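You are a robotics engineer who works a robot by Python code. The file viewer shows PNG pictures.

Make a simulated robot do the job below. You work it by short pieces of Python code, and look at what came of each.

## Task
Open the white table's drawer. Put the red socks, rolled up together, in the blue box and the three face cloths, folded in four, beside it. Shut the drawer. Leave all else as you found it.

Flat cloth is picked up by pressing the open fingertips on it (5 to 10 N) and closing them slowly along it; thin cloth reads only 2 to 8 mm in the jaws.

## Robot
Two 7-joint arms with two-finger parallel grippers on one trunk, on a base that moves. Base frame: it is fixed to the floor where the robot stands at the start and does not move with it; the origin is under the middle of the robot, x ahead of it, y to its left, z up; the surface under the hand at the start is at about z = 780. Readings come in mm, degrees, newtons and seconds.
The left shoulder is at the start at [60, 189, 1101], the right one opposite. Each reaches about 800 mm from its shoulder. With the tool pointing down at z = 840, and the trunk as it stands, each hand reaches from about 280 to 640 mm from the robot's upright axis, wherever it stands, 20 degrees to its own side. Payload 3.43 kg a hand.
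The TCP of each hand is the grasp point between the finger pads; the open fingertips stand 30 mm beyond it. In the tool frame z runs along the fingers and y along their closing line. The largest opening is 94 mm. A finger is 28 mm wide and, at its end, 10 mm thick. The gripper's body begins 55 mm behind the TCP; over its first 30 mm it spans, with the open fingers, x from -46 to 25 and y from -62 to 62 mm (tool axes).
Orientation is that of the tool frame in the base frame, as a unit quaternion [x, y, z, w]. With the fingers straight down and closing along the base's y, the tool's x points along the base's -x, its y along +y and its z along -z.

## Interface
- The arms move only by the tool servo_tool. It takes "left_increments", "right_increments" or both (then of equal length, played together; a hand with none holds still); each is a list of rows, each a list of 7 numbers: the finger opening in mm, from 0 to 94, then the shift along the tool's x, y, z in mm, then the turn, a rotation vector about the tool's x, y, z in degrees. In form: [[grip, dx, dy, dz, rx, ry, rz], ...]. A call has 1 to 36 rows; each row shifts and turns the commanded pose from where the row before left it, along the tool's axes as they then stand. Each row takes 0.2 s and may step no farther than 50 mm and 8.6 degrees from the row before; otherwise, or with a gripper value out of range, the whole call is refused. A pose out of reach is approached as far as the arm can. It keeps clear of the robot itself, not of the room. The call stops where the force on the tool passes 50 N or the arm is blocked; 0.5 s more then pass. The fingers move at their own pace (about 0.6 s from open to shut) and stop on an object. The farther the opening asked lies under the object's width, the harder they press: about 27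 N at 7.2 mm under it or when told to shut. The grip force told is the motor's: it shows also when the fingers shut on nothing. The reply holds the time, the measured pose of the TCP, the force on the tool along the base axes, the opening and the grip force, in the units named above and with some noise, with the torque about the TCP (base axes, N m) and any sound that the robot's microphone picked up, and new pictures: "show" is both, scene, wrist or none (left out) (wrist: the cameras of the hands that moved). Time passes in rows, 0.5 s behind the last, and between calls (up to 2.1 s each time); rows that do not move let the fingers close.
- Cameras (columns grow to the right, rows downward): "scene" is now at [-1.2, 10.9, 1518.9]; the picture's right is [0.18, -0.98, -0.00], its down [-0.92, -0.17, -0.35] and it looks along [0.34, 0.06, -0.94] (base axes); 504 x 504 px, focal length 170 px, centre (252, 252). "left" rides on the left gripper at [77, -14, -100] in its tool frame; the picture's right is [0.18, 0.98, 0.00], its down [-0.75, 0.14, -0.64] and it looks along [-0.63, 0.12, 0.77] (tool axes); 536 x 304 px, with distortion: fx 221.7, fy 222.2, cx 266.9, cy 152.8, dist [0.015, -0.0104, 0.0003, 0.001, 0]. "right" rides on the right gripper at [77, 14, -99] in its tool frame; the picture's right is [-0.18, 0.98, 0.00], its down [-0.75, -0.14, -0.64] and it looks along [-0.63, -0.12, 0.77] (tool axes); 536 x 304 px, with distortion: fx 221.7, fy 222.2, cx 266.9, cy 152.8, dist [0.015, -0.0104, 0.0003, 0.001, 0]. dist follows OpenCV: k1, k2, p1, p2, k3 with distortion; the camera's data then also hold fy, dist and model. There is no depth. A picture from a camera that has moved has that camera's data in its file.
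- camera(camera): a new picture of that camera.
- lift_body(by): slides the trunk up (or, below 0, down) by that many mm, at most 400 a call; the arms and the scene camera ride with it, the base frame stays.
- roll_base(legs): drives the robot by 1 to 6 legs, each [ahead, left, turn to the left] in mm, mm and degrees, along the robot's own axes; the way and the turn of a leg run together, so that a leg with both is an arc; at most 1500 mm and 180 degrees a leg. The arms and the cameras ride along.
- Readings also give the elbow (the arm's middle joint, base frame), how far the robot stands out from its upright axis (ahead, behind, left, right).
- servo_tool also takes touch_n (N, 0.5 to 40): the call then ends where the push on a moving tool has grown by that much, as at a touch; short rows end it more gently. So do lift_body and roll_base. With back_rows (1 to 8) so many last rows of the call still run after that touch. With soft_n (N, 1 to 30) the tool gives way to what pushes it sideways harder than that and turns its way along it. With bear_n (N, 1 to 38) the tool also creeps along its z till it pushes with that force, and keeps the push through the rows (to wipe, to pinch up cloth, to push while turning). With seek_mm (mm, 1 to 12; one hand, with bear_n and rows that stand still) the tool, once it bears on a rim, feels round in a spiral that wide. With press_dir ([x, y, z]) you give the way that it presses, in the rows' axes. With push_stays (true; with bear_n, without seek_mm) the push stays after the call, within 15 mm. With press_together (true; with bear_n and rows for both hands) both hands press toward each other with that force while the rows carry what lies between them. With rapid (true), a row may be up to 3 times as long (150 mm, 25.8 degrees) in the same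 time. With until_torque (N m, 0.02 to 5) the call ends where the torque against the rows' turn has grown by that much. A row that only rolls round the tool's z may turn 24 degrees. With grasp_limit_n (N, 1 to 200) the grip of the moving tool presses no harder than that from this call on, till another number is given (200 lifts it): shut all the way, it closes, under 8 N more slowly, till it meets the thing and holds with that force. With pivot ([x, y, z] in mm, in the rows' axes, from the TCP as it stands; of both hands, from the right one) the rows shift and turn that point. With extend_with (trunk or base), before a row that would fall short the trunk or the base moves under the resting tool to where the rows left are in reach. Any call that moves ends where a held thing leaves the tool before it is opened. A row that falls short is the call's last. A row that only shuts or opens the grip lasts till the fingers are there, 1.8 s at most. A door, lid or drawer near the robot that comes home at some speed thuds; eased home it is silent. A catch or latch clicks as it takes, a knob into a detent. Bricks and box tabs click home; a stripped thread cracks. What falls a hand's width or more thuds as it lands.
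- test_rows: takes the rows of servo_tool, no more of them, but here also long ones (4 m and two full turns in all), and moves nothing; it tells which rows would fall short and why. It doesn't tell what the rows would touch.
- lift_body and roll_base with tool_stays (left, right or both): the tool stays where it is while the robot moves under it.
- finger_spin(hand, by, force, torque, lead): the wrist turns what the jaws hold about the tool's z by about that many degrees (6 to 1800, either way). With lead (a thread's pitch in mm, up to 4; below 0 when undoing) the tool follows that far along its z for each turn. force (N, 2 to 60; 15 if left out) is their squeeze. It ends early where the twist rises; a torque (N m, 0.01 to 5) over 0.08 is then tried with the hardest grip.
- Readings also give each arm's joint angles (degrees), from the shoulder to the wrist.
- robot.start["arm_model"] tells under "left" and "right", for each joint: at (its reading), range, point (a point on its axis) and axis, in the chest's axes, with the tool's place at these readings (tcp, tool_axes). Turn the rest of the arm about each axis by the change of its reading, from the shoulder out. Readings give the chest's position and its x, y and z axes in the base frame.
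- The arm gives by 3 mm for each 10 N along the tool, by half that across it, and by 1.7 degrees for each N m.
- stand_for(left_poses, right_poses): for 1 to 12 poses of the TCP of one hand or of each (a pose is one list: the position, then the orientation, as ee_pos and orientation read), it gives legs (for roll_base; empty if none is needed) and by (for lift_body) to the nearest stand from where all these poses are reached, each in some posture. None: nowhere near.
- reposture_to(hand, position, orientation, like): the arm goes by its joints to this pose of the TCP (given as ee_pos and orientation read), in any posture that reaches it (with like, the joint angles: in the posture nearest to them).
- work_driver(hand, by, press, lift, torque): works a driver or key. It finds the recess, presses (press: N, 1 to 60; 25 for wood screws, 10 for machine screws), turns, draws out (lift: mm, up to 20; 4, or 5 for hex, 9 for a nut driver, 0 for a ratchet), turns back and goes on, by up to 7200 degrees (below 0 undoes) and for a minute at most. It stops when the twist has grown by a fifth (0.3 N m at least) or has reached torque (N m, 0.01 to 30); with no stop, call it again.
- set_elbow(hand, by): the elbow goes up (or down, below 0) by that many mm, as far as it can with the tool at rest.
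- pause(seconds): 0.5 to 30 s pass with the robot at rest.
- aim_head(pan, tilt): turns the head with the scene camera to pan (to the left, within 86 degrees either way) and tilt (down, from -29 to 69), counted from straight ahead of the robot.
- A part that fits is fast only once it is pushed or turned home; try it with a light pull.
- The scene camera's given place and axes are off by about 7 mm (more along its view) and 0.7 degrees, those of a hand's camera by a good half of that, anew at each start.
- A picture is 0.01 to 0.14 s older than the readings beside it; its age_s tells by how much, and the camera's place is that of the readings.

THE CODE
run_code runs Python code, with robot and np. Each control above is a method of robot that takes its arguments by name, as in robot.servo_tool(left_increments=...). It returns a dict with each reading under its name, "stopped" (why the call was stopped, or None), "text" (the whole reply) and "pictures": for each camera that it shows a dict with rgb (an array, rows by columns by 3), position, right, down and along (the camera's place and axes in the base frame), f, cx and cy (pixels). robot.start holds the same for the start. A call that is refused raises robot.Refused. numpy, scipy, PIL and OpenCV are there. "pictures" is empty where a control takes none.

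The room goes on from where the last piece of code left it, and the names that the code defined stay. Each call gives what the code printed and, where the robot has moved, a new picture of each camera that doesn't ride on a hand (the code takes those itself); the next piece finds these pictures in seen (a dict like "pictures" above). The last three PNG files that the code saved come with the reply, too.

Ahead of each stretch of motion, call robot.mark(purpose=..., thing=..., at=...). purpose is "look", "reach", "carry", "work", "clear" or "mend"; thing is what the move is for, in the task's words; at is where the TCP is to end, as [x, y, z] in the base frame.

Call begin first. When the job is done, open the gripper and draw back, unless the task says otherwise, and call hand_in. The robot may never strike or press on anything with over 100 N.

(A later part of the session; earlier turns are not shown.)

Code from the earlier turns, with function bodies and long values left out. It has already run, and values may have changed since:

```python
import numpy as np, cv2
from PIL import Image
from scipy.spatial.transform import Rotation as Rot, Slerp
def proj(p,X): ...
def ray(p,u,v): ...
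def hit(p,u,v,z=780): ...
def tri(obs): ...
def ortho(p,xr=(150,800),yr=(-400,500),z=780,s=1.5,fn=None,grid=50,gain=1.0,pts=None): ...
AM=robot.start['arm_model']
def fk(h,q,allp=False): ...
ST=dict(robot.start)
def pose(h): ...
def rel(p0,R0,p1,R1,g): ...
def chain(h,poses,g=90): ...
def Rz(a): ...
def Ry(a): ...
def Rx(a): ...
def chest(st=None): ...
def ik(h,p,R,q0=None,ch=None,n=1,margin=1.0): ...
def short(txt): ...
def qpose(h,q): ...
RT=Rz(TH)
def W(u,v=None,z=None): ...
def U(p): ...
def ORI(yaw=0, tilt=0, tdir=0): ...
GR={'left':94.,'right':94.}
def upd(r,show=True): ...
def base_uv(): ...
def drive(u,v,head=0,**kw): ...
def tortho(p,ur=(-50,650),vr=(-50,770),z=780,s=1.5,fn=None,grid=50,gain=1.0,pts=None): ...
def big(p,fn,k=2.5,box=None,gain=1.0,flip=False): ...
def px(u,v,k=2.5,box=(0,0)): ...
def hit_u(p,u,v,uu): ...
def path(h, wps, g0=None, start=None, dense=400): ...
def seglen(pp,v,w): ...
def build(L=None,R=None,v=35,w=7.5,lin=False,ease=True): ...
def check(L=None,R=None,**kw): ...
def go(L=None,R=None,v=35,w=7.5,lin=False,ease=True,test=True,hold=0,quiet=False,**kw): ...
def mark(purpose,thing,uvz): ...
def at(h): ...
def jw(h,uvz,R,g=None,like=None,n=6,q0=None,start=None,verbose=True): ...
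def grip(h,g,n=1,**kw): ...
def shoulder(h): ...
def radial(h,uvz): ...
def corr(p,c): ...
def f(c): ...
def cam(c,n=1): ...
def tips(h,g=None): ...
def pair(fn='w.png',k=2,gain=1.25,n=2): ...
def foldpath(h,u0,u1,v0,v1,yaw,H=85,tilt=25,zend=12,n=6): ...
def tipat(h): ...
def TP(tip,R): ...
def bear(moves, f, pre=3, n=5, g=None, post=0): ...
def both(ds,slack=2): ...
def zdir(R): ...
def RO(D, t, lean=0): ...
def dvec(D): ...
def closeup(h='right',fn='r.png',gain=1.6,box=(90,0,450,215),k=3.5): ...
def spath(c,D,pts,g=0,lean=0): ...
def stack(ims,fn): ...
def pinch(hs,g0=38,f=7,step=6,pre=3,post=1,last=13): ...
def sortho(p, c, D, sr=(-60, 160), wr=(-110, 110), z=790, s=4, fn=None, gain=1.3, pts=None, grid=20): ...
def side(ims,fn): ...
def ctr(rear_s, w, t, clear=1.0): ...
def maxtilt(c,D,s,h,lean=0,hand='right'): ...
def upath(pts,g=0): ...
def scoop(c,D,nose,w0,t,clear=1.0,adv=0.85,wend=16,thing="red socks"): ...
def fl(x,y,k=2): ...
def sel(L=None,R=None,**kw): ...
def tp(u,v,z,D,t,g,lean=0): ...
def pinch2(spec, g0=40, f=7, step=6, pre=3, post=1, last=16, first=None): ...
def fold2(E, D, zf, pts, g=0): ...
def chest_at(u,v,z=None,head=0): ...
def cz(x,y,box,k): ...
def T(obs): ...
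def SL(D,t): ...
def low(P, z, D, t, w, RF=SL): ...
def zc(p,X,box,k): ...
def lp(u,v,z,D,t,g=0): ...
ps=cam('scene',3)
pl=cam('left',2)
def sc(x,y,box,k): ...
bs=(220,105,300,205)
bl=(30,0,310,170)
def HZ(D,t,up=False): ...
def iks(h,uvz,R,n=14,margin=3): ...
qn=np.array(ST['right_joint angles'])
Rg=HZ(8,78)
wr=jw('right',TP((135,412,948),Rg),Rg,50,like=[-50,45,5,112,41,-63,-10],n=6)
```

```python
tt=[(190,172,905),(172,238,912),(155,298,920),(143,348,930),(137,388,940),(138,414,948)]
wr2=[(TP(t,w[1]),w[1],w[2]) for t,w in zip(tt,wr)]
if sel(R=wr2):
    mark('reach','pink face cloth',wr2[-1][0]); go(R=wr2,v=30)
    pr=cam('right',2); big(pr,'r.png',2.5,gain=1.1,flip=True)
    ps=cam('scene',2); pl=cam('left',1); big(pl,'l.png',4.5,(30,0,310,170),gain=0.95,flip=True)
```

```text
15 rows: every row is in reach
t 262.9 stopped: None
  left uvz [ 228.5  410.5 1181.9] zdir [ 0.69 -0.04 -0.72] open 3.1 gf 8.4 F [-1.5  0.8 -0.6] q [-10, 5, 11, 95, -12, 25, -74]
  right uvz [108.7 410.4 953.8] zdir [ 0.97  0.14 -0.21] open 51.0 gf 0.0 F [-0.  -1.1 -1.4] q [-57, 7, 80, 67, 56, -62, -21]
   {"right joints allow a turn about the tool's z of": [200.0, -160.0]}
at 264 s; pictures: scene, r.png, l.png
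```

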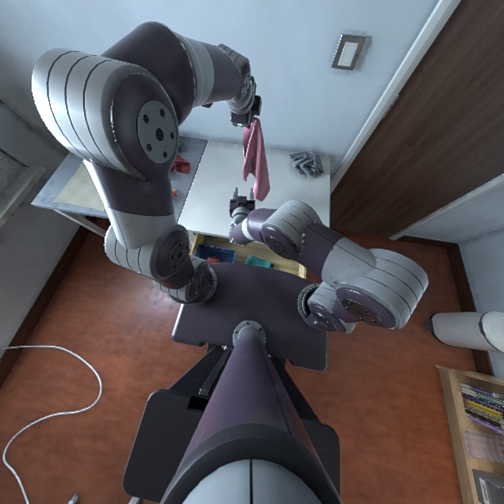

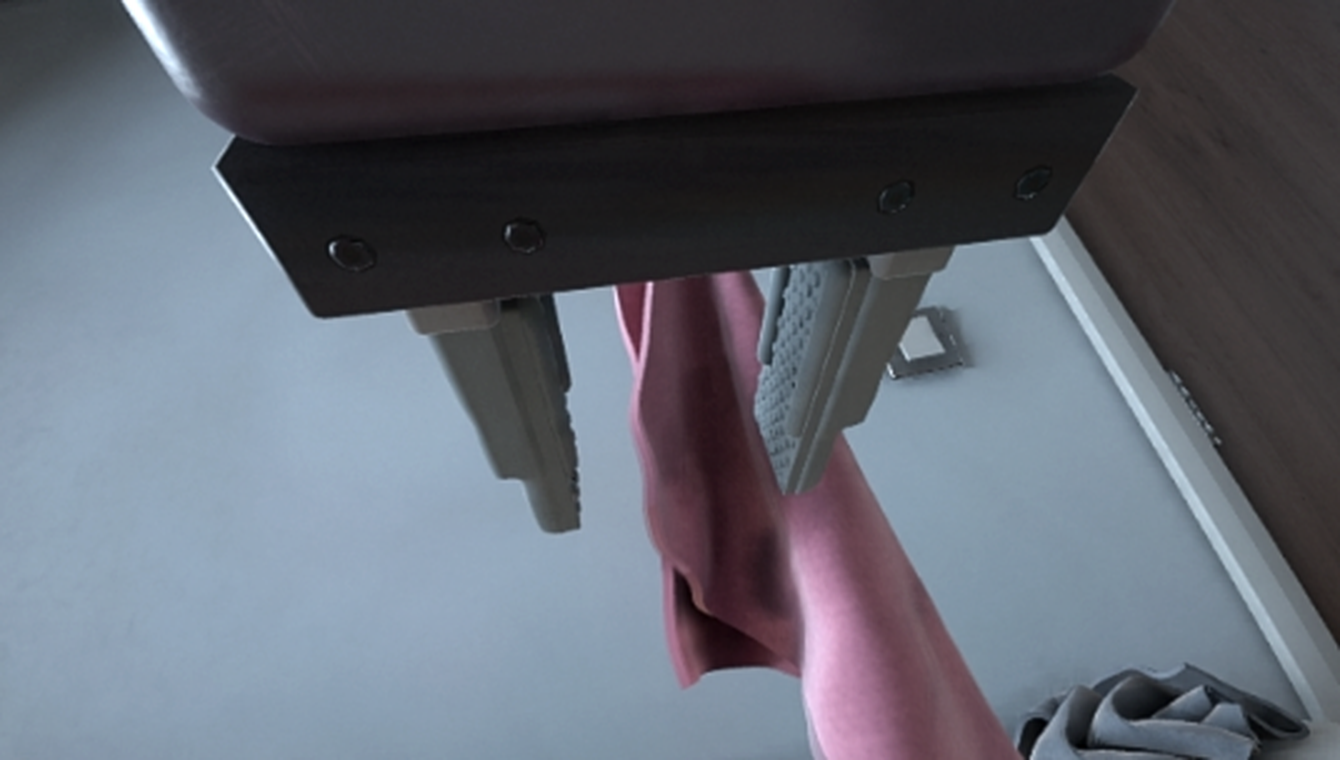

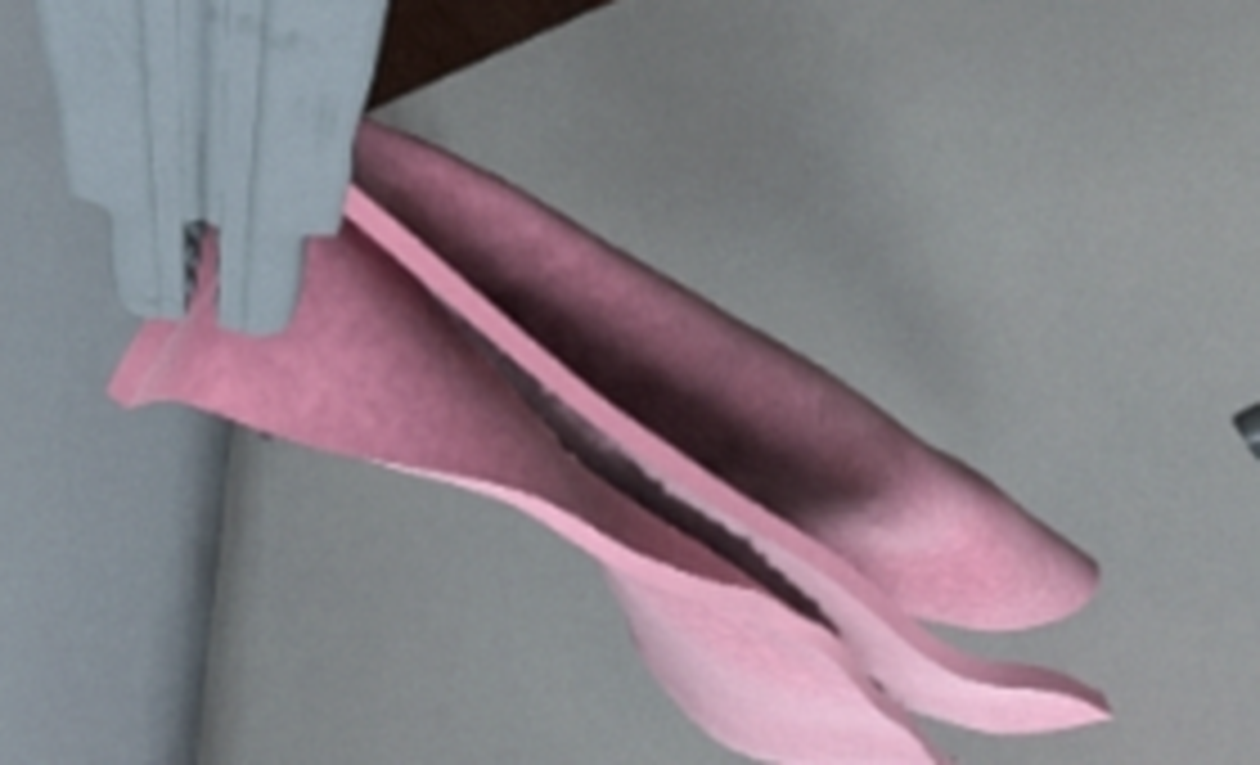

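```python
big(pr,'r.png',8,(220,15,320,150),gain=1.4,flip=True)
for nm,xy in (('upper',(672,565)),('lower',(685,688))):
    print(nm,T([(pr,*fl(*xy,2.5)),(pl,*cz(1112,715,bl,4.5))]))
big(ps,'s.png',10,(220,115,300,225),gain=1.1)
```

```text
upper (array([189.5, 424.4, 928.6]), [[-0.0, -0.0], [-0.0, 0.0]])
lower (array([192.8, 422. , 893.5]), [[-6.1, 3.0], [-3.0, -5.7]])
at 264 s; pictures: r.png, s.png
```

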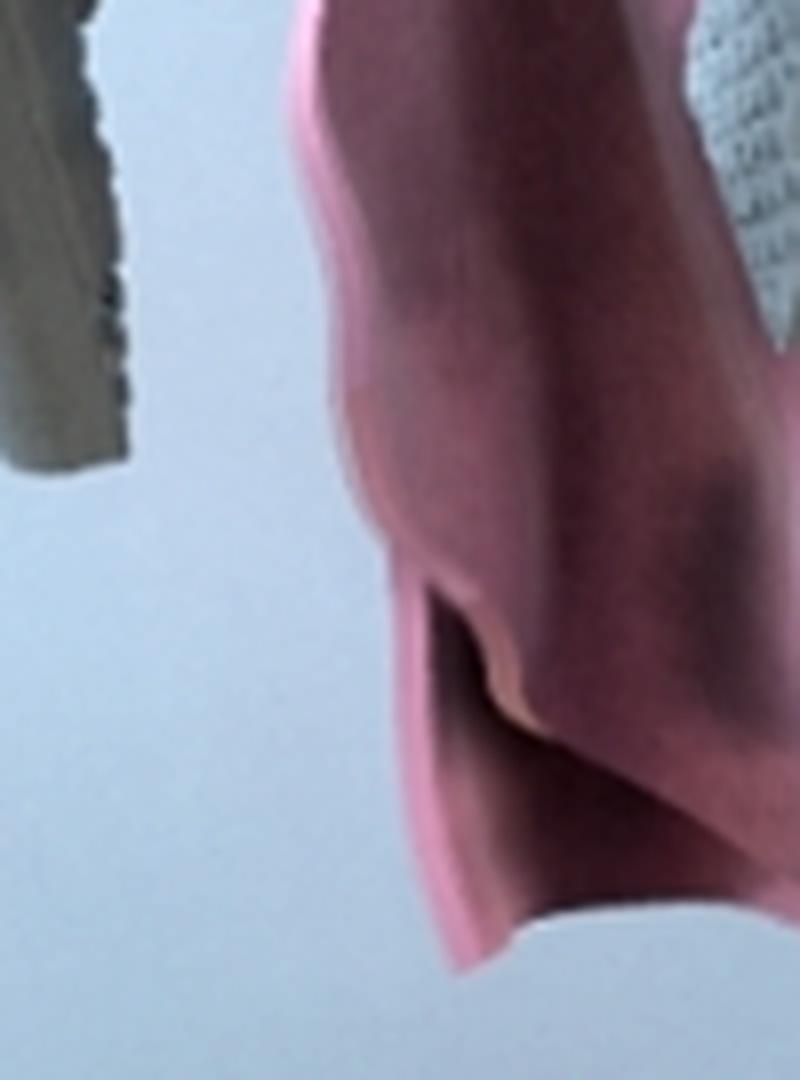

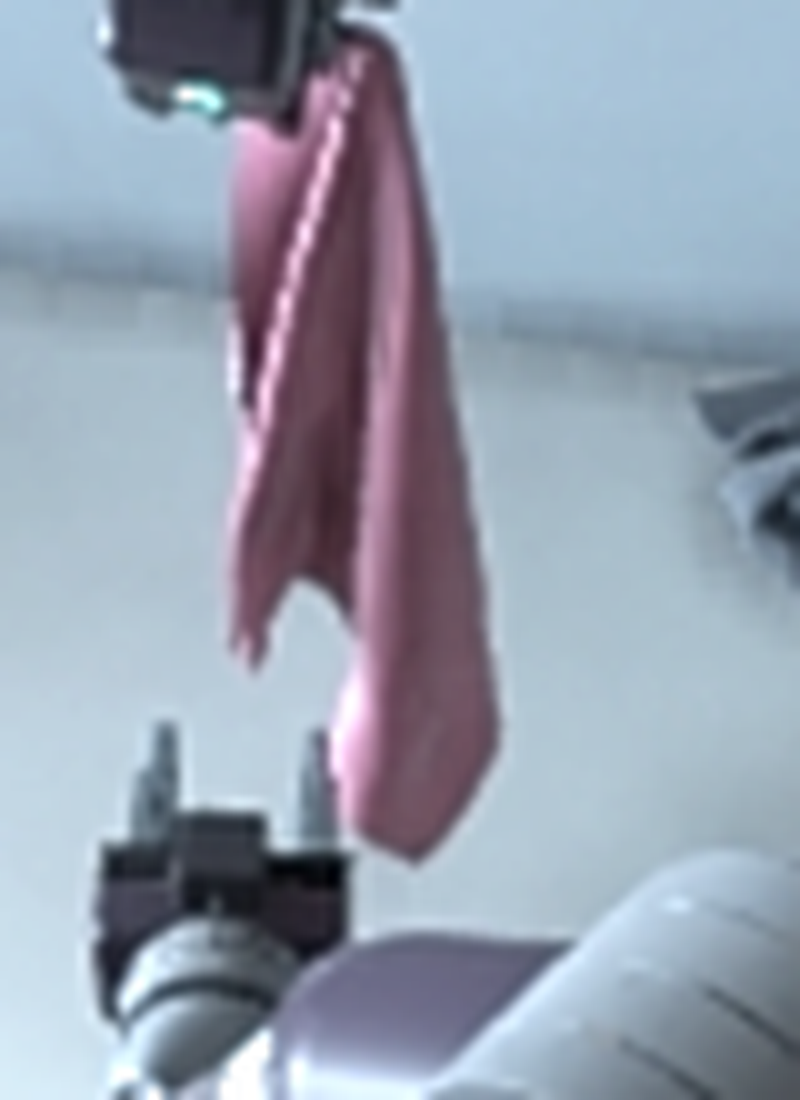

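```python
Rg=HZ(4,77)
wr=[(TP((180,424,951),Rg),Rg,40),(TP((213,427,945),Rg),Rg,36)]
mark('reach','pink face cloth',wr[-1][0]); go(R=wr,v=16,quiet=True)
a=big(cam('right',1),'_a.jpg',4,(170,0,370,170),gain=1.3,flip=True)
b=big(cam('left',1),'_b.jpg',4,(0,0,200,170),gain=0.95,flip=True); side([a,b],'r.png')
```

```text
at 266 s; pictures: scene, r.png
```

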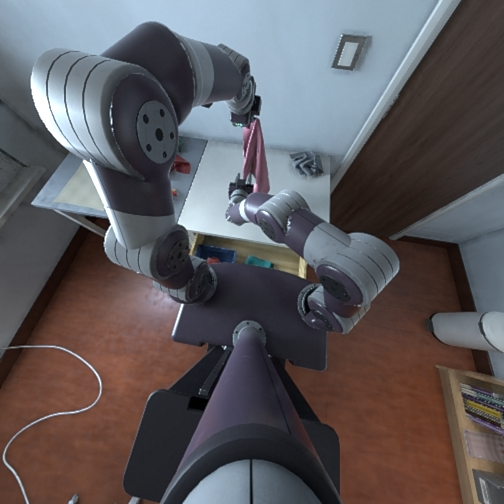

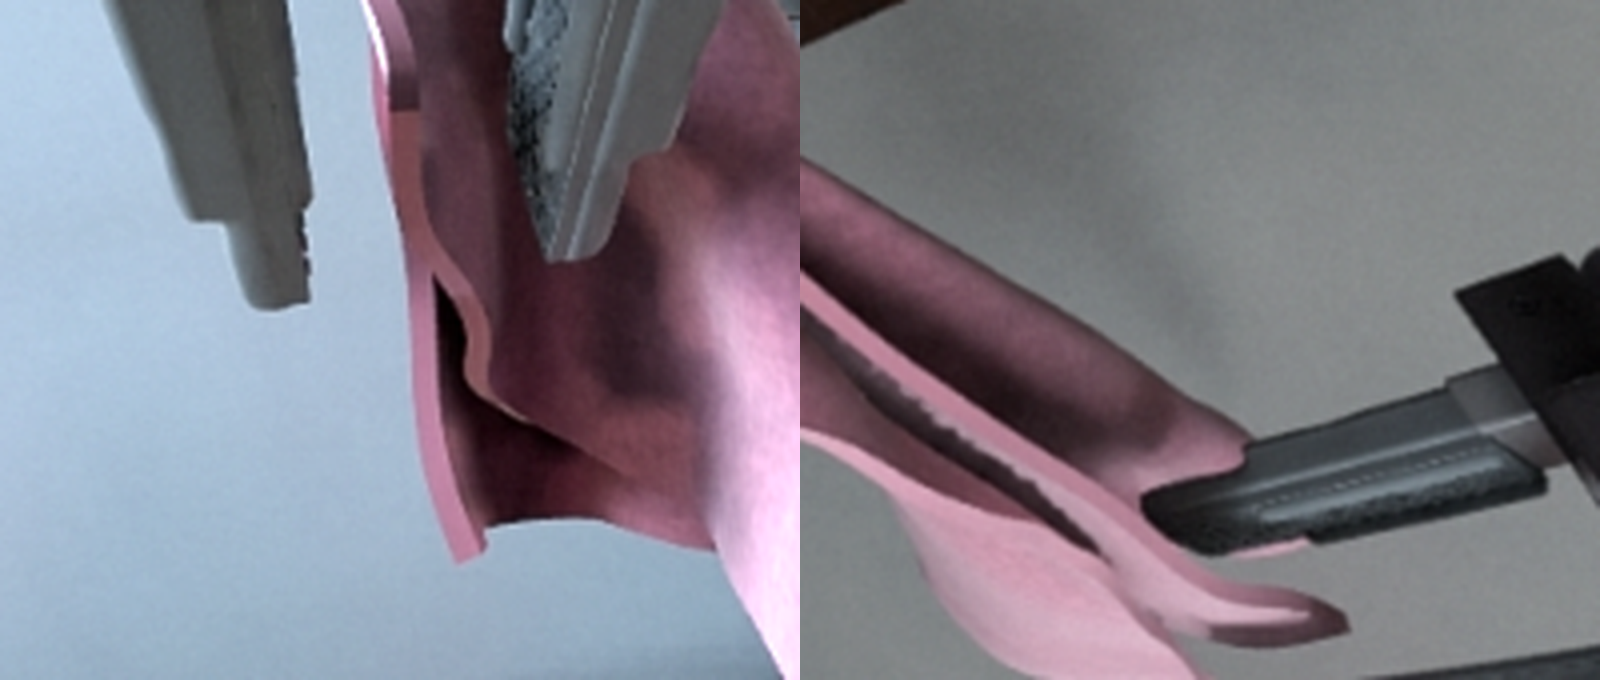

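```python
r=robot.servo_tool(right_increments=[[16,0,0,0,0,0,0],[0,0,0,0,0,0,0],[0,0,0,0,0,0,0]]); GR['right']=0; upd(r)
a=big(cam('right',1),'_a.jpg',4,(170,0,370,170),gain=1.3,flip=True)
b=big(cam('left',1),'_b.jpg',4,(0,0,200,170),gain=0.95,flip=True); side([a,b],'r.png')
print(tipat('left'),tipat('right'),np.linalg.norm(tipat('left')-tipat('right')))
```

```text
t 266.9 stopped: None
  left uvz [ 228.9  411.  1181.8] zdir [ 0.69 -0.04 -0.72] open 3.1 gf 8.2 F [-1.3  0.6 -0.9] q [-10, 5, 11, 95, -12, 25, -74]
  right uvz [184.1 424.9 951.4] zdir [ 0.97  0.07 -0.23] open 7.1 gf 26.9 F [ 0.1 -1.  -1. ] q [-50, 22, 70, 55, 58, -56, -28]
   {"right joints allow a turn about the tool's z of": [210.0, -150.0]}
[ 249.70706203  409.67965517 1160.19591897] [213.28400355 426.9619004  944.60728946] 219.3257220732551
at 268 s; pictures: scene, r.png
```

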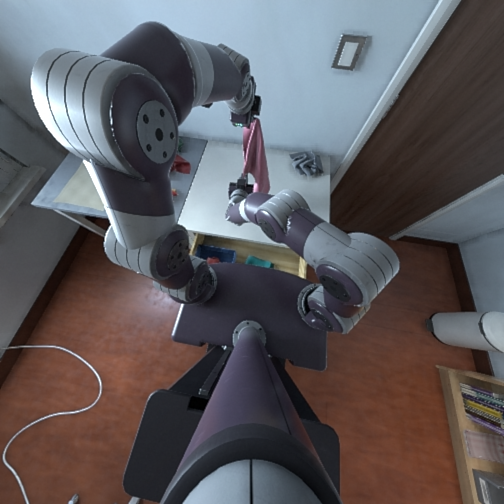

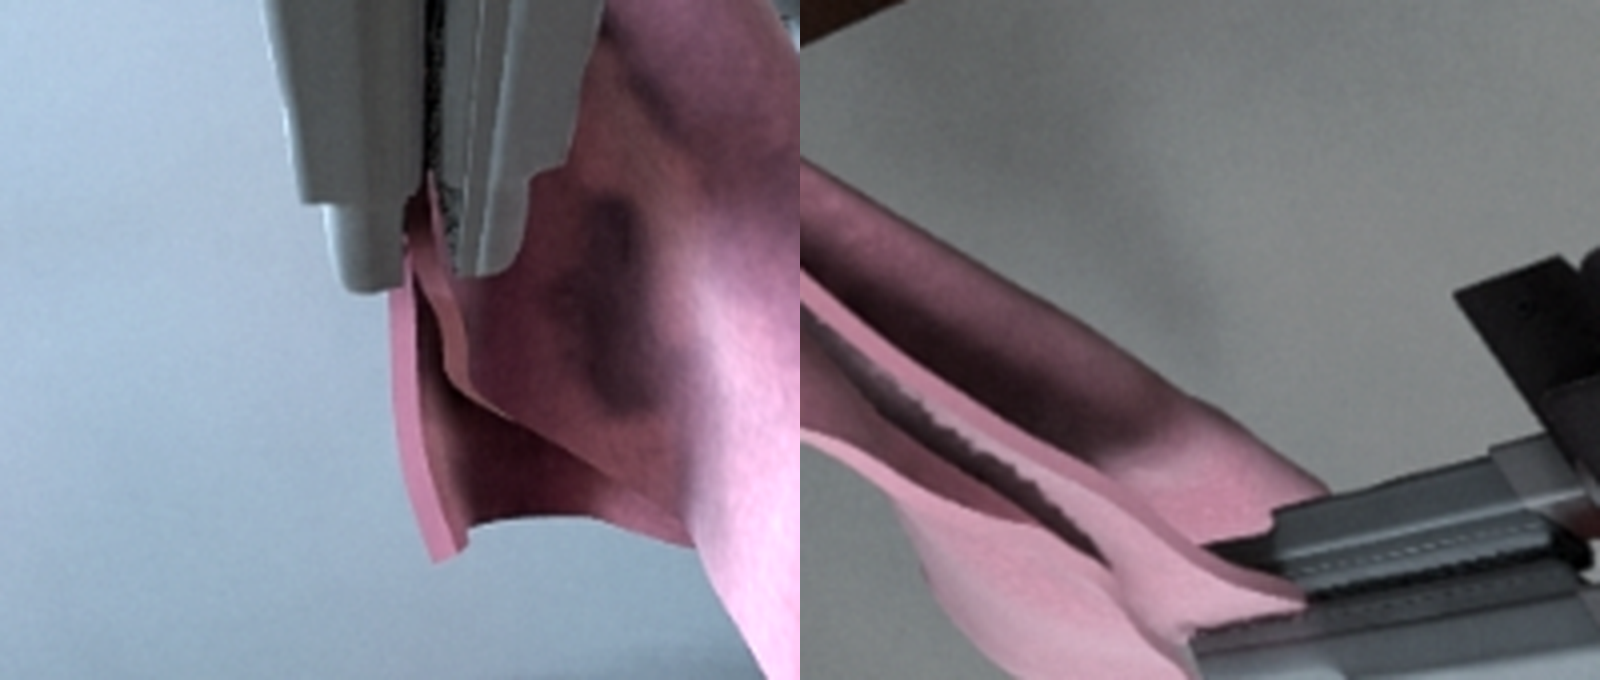

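```python
mark('mend','pink face cloth',(180,412,952))
# tool y: check sign
p,R=pose('right'); print(np.round(RT.inv().apply(R.apply([0,1,0])),2))
rows=[[16,0,0,0,0,0,0],[16,0,0,-6,0,0,0],[16,0,-1,-5,0,0,0],[14,0,-8,0,0,0,0],[14,0,-7,1,0,0,0],[14,0,0,6,0,0,0],[0,0,0,0,0,0,0],[0,0,0,0,0,0,0]]
upd(robot.servo_tool(right_increments=rows))
a=big(cam('right',1),'_a.jpg',4,(170,0,370,170),gain=1.3,flip=True)
b=big(cam('left',1),'_b.jpg',4,(0,0,200,170),gain=0.95,flip=True); side([a,b],'r.png')
```

```text
[-0.07  1.   -0.  ]
t 271.0 stopped: None
  left uvz [ 228.9  410.9 1181.8] zdir [ 0.69 -0.04 -0.72] open 3.1 gf 8.2 F [-1.4  0.6 -0.8] q [-10, 5, 11, 95, -12, 25, -74]
  right uvz [181.4 409.  951.9] zdir [ 0.97  0.07 -0.22] open 2.7 gf 27.6 F [-0.  -1.1 -0.9] q [-49, 18, 72, 58, 55, -57, -26]
   {"right joints allow a turn about the tool's z of": [210.0, -150.0]}
at 272 s; pictures: scene, r.png
```

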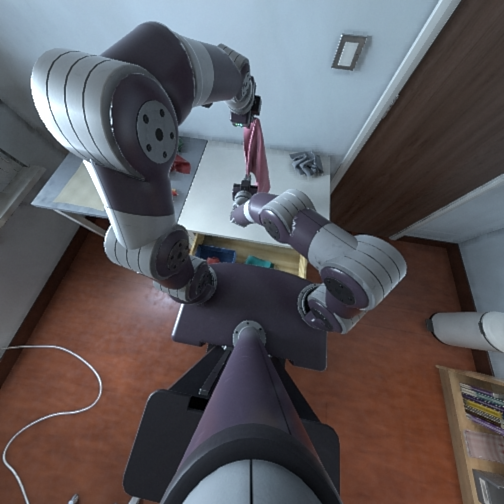

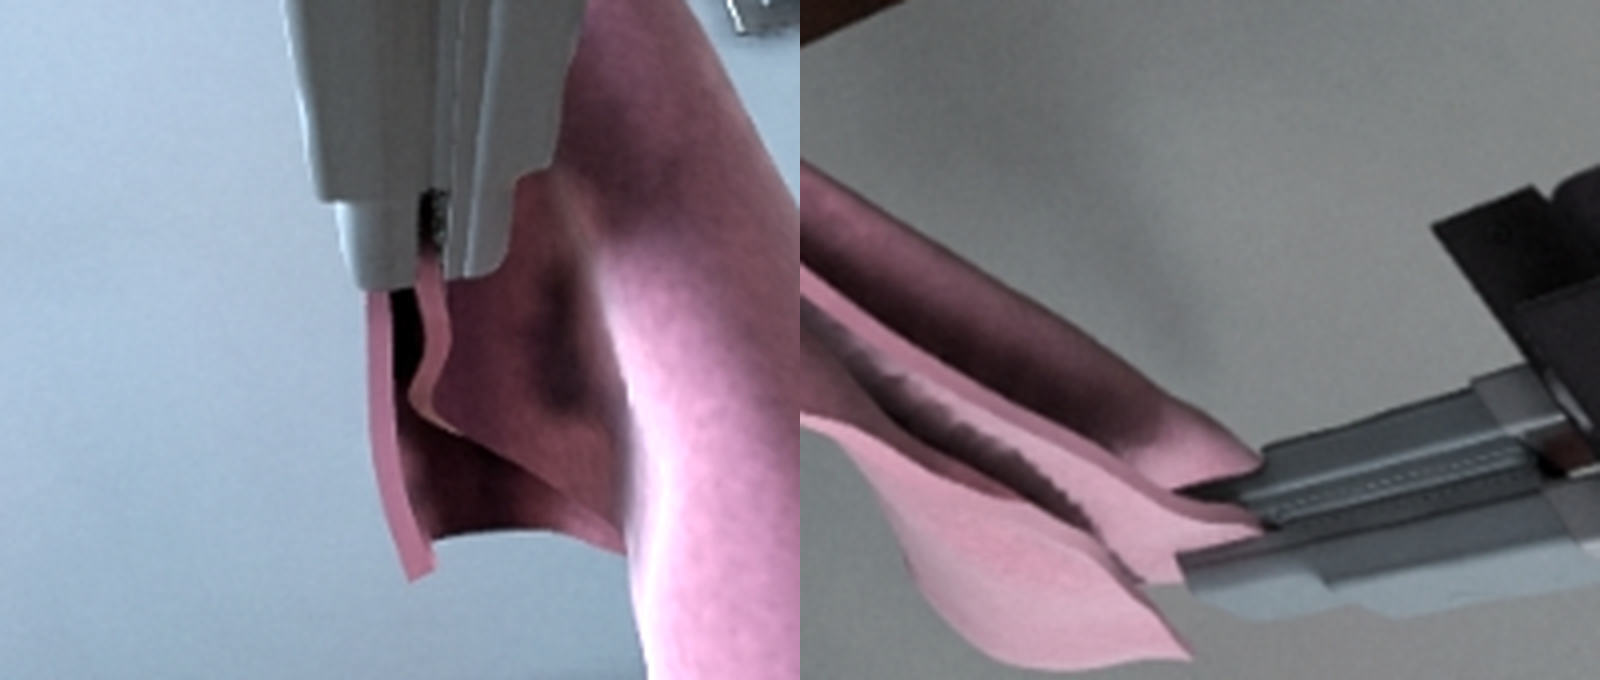

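```python
def spread(cend,half,tl,tr,n=5,Dl=0,Dr=0):
    a,b=tipat('left'),tipat('right'); c0=(a+b)/2; d0=(a-b)/2; r0=np.linalg.norm(d0)
    ax=np.cross(d0/r0,[0,1,0]); ang=np.arctan2(np.linalg.norm(ax),d0[1]/r0); ax/=np.linalg.norm(ax)
    sl=Slerp([0,1],Rot.concatenate([pose('left')[1],SL(Dl,tl)])); sr=Slerp([0,1],Rot.concatenate([pose('right')[1],RO(Dr,tr)]))
    L=[];Rr=[]
    for s in np.linspace(0,1,n+1)[1:]:
        d=Rot.from_rotvec(ax*ang*s).apply(d0/r0)*(r0+(half-r0)*s-4*np.sin(np.pi*s)); c=c0+(np.array(cend,float)-c0)*s
        c[2]+=25*np.sin(np.pi*s)
        L.append((TP(c+d,sl(s)),sl(s),0)); Rr.append((TP(c-d,sr(s)),sr(s),0))
    return L,Rr
wl,wr=spread((150,470,1085),112,35,35)
print([np.round(w[0]).tolist() for w in wl]); print([np.round(w[0]).tolist() for w in wr])
sel(L=wl,R=wr,v=25)
```

```text
[[212.0, 456.0, 1197.0], [194.0, 497.0, 1197.0], [175.0, 533.0, 1181.0], [154.0, 562.0, 1151.0], [133.0, 582.0, 1110.0]]
[[168.0, 385.0, 984.0], [157.0, 366.0, 1019.0], [148.0, 355.0, 1052.0], [140.0, 351.0, 1082.0], [133.0, 358.0, 1110.0]]
14 rows: right hand would fall short: row 12, 13, 14 (row 12: joint 7 at its end (1 is at the shoulder); short by 7.0 mm and 5.0 degrees; another posture of the arm reaches the last pose; with extend_with the robot looks for a place from which the rows are in reach)
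at 272 s; pictures: scene
```

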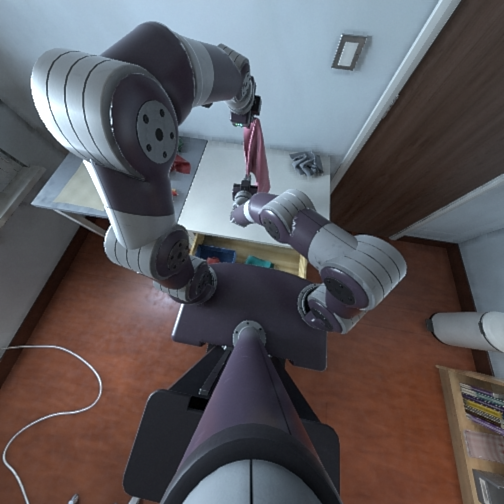

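```python
def two(pts,vc,half,dv=0,D=0,g=0,zl=3):
    # pts (u,z,tilt[,grip]); both hands, hem level
    L=[];Rr=[]; n=len(pts); side_=dvec(D+90)
    for i,q in enumerate(pts):
        u,z,t=q[:3]; gg=q[3] if len(q)>3 else g
        c=np.array([u,(vc[i] if hasattr(vc,'__len__') else vc),z],float)
        a,b=SL(D,t),RO(D,t)
        L.append((TP(c+side_*half+[0,0,zl],a),a,gg)); Rr.append((TP(c-side_*half,b),b,gg))
    return L,Rr
for t0 in (60,68):
    wl,wr=spread((150,470,1085),112,t0,t0)
    l2,r2=two([(50,1065,t0),(122,980,t0-6),(182,920,t0-10),(130,880,50),(60,800,45)],470,112)
    print(t0); sel(L=wl+l2,R=wr+r2,v=25)
    q=np.array(ST['right_joint angles']); ql=np.array(ST['left_joint angles'])
    for a,b in zip(wl+l2,wr+r2):
        e,q=ik('right',W(b[0]),b[1],q0=q); el,ql=ik('left',W(a[0]),a[1],q0=ql); print(round(e,1),np.round(q).astype(int),round(el,1),np.round(ql).astype(int))
```

```text
60
32 rows: left hand would fall short: row 10, 11, 12, 13, 14, 15, 17, 19, 27, 28, 29, 30, 31 (row 10: joint 2, 7 at its end (1 is at the shoulder); short by 22.0 mm and 2.0 degrees; another posture of the arm reaches the last pose; with extend_with the robot looks for a place from which the rows are in reach)
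0.0 [-47   8  71  71  53 -52 -43] 0.0 [ -4  -1  12 101  -3  21 -87]
0.0 [-46  -1  65  83  55 -47 -63] 0.0 [   3   -8   17  105   15   16 -108]
0.0 [-46  -4  56  92  61 -42 -87] 0.0 [  11  -17   29  107   49   13 -146]
0.0 [ -47   -4   45   99   72  -40 -115] 16.6 [  17  -17   29  112   71   13 -171]
0.0 [ -50   -1   34  102   86  -41 -144] 46.0 [  20  -17   32  114   70   14 -171]
0.0 [ -66   -9   38  113   91  -52 -135] 65.5 [  26  -17    3  146   66   15 -171]
0.0 [ -52    4   45  101   77  -40 -127] 62.9 [  20  -17   50  106   68   11 -171]
0.0 [ -43   18   45   88   71  -33 -127] 38.5 [  18  -17   86   68   69   12 -171]
0.0 [ -49   16   54   90   67  -39 -115] 63.9 [  19  -17   86   75   67   11 -171]
0.0 [ -57   22   62   87   66  -41 -102] 80.3 [  21  -17   94   77   64    8 -171]
68
32 rows: left hand would fall short: row 8, 9, 10, 11, 12, 13, 14, 18, 19, 20, 21, 23, 29, 30, 31 (row 8: joint 2, 7 at its end (1 is at the shoulder); short by 11.0 mm and 1.0 degrees; another posture of the arm reaches the last pose; with extend_with the robot looks for a place from which the rows are in reach)
0.0 [-48   9  71  70  54 -54 -43] 0.0 [ -4  -1  13 102  -4  18 -86]
0.0 [-48   1  66  81  56 -52 -62] 0.0 [   4  -12   24  104   21   11 -115]
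0.0 [-48  -4  60  90  60 -49 -84] 6.2 [  11  -17   28  110   74   10 -171]
0.0 [ -49   -5   52   96   66  -48 -108] 38.1 [  16  -17   28  113   73   12 -171]
0.0 [ -52   -4   44  100   75  -48 -133] 72.8 [  19  -17   31  114   72   12 -171]
0.0 [ -68  -11   47  111   84  -60 -126] 91.3 [  25  -17    2  146   68   14 -171]
0.0 [ -54    3   53   98   70  -49 -118] 90.0 [  19  -17   51  105   69   10 -171]
0.0 [ -45   16   53   85   62  -42 -117] 64.2 [  18  -17   92   60   70   13 -171]
0.0 [ -49   16   54   90   67  -39 -115] 63.9 [  19  -17   86   75   67   11 -171]
0.0 [ -57   21   63   87   66  -41 -102] 80.3 [  21  -17   94   77   64    8 -171]
at 272 s; pictures: scene
```

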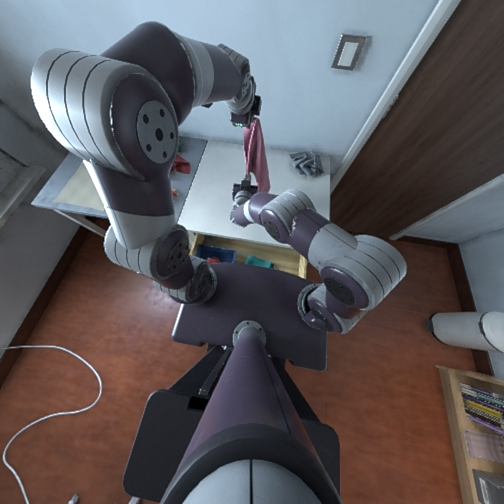

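```python
def two(pts,vc,half,D=0,g=0,zl=3,tl=None):
    L=[];Rr=[]; side_=dvec(D+90)
    for i,q in enumerate(pts):
        u,z,t=q[:3]; gg=q[3] if len(q)>3 else g
        c=np.array([u,(vc[i] if hasattr(vc,'__len__') else vc),z],float)
        a,b=SL(D,t if tl is None else tl[i]),RO(D,t)
        L.append((TP(c+side_*half+[0,0,zl],a),a,gg)); Rr.append((TP(c-side_*half,b),b,gg))
    return L,Rr
def retilt(ws,oris):
    return [(TP(np.array(w[0])+30*(RT.inv()*w[1]).apply([0,0,1]),R),R,w[2]) for w,R in zip(ws,oris)]
pts=[(50,1065,62),(122,980,56),(182,920,52),(130,880,50),(60,800,45)]
wl,wr=spread((150,470,1085),112,62,62)
l2,r2=two(pts,470,112,tl=[15,15,18,14,8])
print('steep left'); sel(L=retilt(wl,[SL(-3,t) for t in (42,38,33,28,24)])+l2,R=wr+r2,v=25)
l2,r2=two(pts,470,112)
for o in ([(-4,68),(-1,84),(0,82),(0,74),(0,66)],[(-6,72),(-4,86),(0,82),(0,74),(0,66)],[(-2,60),(2,80),(2,82),(0,74),(0,66)]):
    print(o); sel(L=retilt(wl,[SL(*x) for x in o])+l2,R=wr+r2,v=25)
```

```text
steep left
32 rows: every row is in reach
[(-4, 68), (-1, 84), (0, 82), (0, 74), (0, 66)]
33 rows: left hand would fall short: row 4, 5, 6, 7 (row 4: joint 2 at its end (1 is at the shoulder); short by 17.0 mm and 7.0 degrees; another posture of the arm reaches the last pose; with extend_with the robot looks for a place from which the rows are in reach)
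[(-6, 72), (-4, 86), (0, 82), (0, 74), (0, 66)]
33 rows: left hand would fall short: row 4, 17, 18 (row 4: joint 2 at its end (1 is at the shoulder); short by 14.0 mm and 7.0 degrees; another posture of the arm reaches the last pose; with extend_with the robot looks for a place from which the rows are in reach)
[(-2, 60), (2, 80), (2, 82), (0, 74), (0, 66)]
32 rows: left hand would fall short: row 4, 6, 7, 8, 9, 10, 11, 17, 21, 27, 30 (row 4: joint 2 at its end (1 is at the shoulder); short by 16.0 mm and 7.0 degrees; another posture of the arm reaches the last pose; with extend_with the robot looks for a place from which the rows are in reach)
at 272 s; pictures: scene
```

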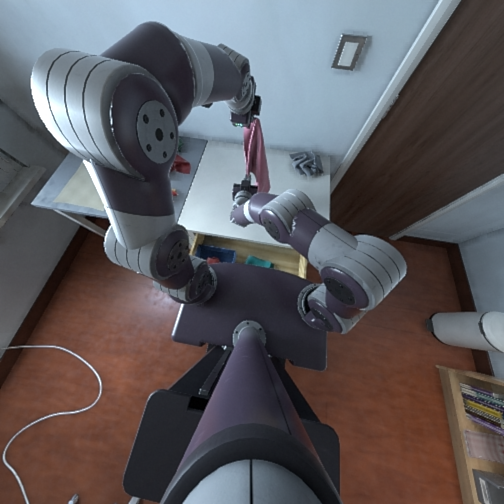

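```python
wl,wr=spread((140,470,1085),111,62,62)
wl=retilt(wl,[SL(-3,t) for t in (42,38,33,28,24)])
mark('work','pink face cloth',wr[-1][0]); go(L=wl,R=wr,v=22)
ps=cam('scene',1); big(ps,'s.png',6,(150,90,330,260),gain=1.1)
pl,pr=pair(n=1,gain=1.1)
```

```text
t 275.4 stopped: None
  left uvz [ 128.4  581.  1111.5] zdir [ 0.41 -0.02 -0.91] open 3.1 gf 7.8 F [-0.9  0.8 -0.6] q [18, -1, 16, 104, 14, 39, -120]
  right uvz [ 113.5  359.  1099.7] zdir [ 0.88 -0.   -0.47] open 2.7 gf 26.6 F [ 0.1 -1.  -1. ] q [-52, -2, 35, 104, 83, -44, -140]
   {"left joints allow a turn about the tool's z of": [50.0, -290.0], "right joints allow a turn about the tool's z of": [320.0, -30.0]}
at 277 s; pictures: scene, s.png, w.png
```

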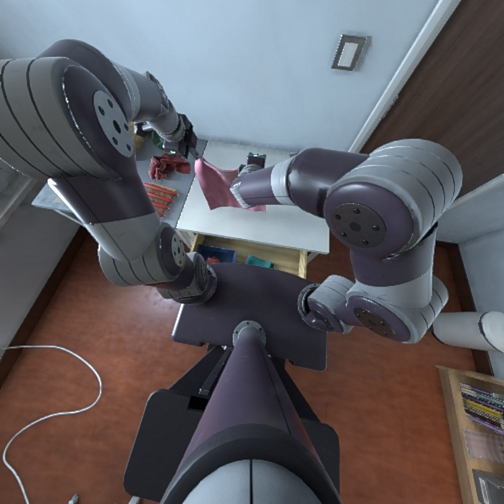

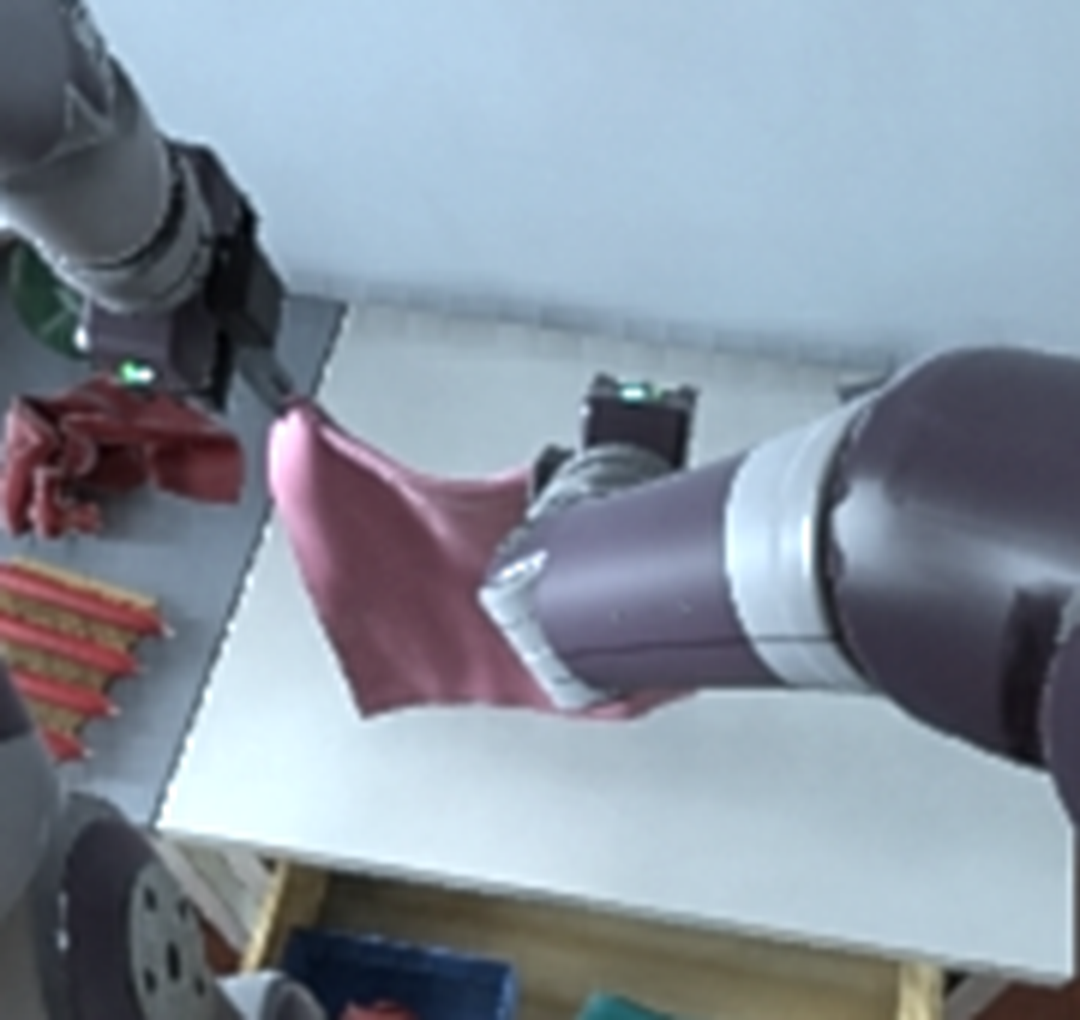

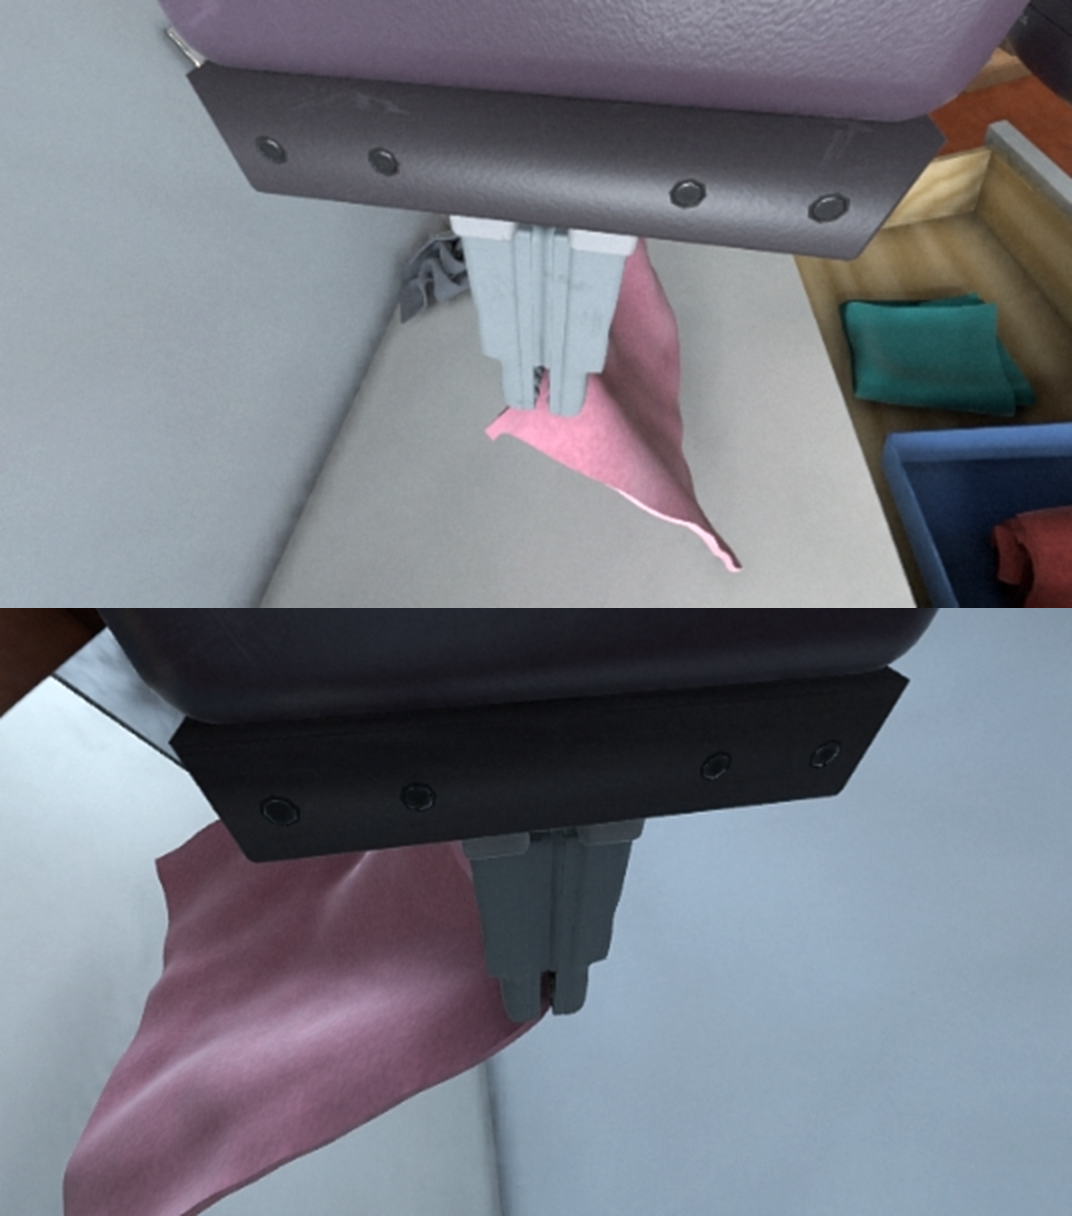

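```python
wl,wr=two([(52,1078,62),(48,1058,61),(82,1026,58),(136,975,55),(192,922,52)],474,116,tl=[16,14,14,16,18],zl=2)
sel(L=wl,R=wr,v=20)
mark('work','pink face cloth',wr[-1][0]); go(L=wl[:2],R=wr[:2],v=16,quiet=True); go(L=wl[2:],R=wr[2:],v=24)
ps=cam('scene',2); pl,pr=pair(n=2,gain=1.1)
a=tortho(pl,(-10,240),(280,680),782,3,'_a.jpg',grid=20,gain=1.1); b=tortho(pr,(-10,240),(280,680),782,3,'_b.jpg',grid=20,gain=1.2)
stack([Image.open('_a.jpg'),Image.open('_b.jpg')],'o.png')
```

```text
17 rows: every row is in reach
t 285.3 stopped: None
  left uvz [183.  590.1 951.6] zdir [ 0.31  0.   -0.95] open 2.7 gf 8.5 F [-0.8  0.9  0. ] q [15, 23, 23, 95, 12, 23, -115]
  right uvz [168.6 358.6 941. ] zdir [ 0.79 -0.   -0.61] open 2.7 gf 27.1 F [-0.2 -0.6 -1. ] q [-43, 22, 40, 91, 66, -36, -122]
   {"left joints allow a turn about the tool's z of": [50.0, -290.0], "right joints allow a turn about the tool's z of": [330.0, -50.0]}
at 286 s; pictures: scene, w.png, o.png
```

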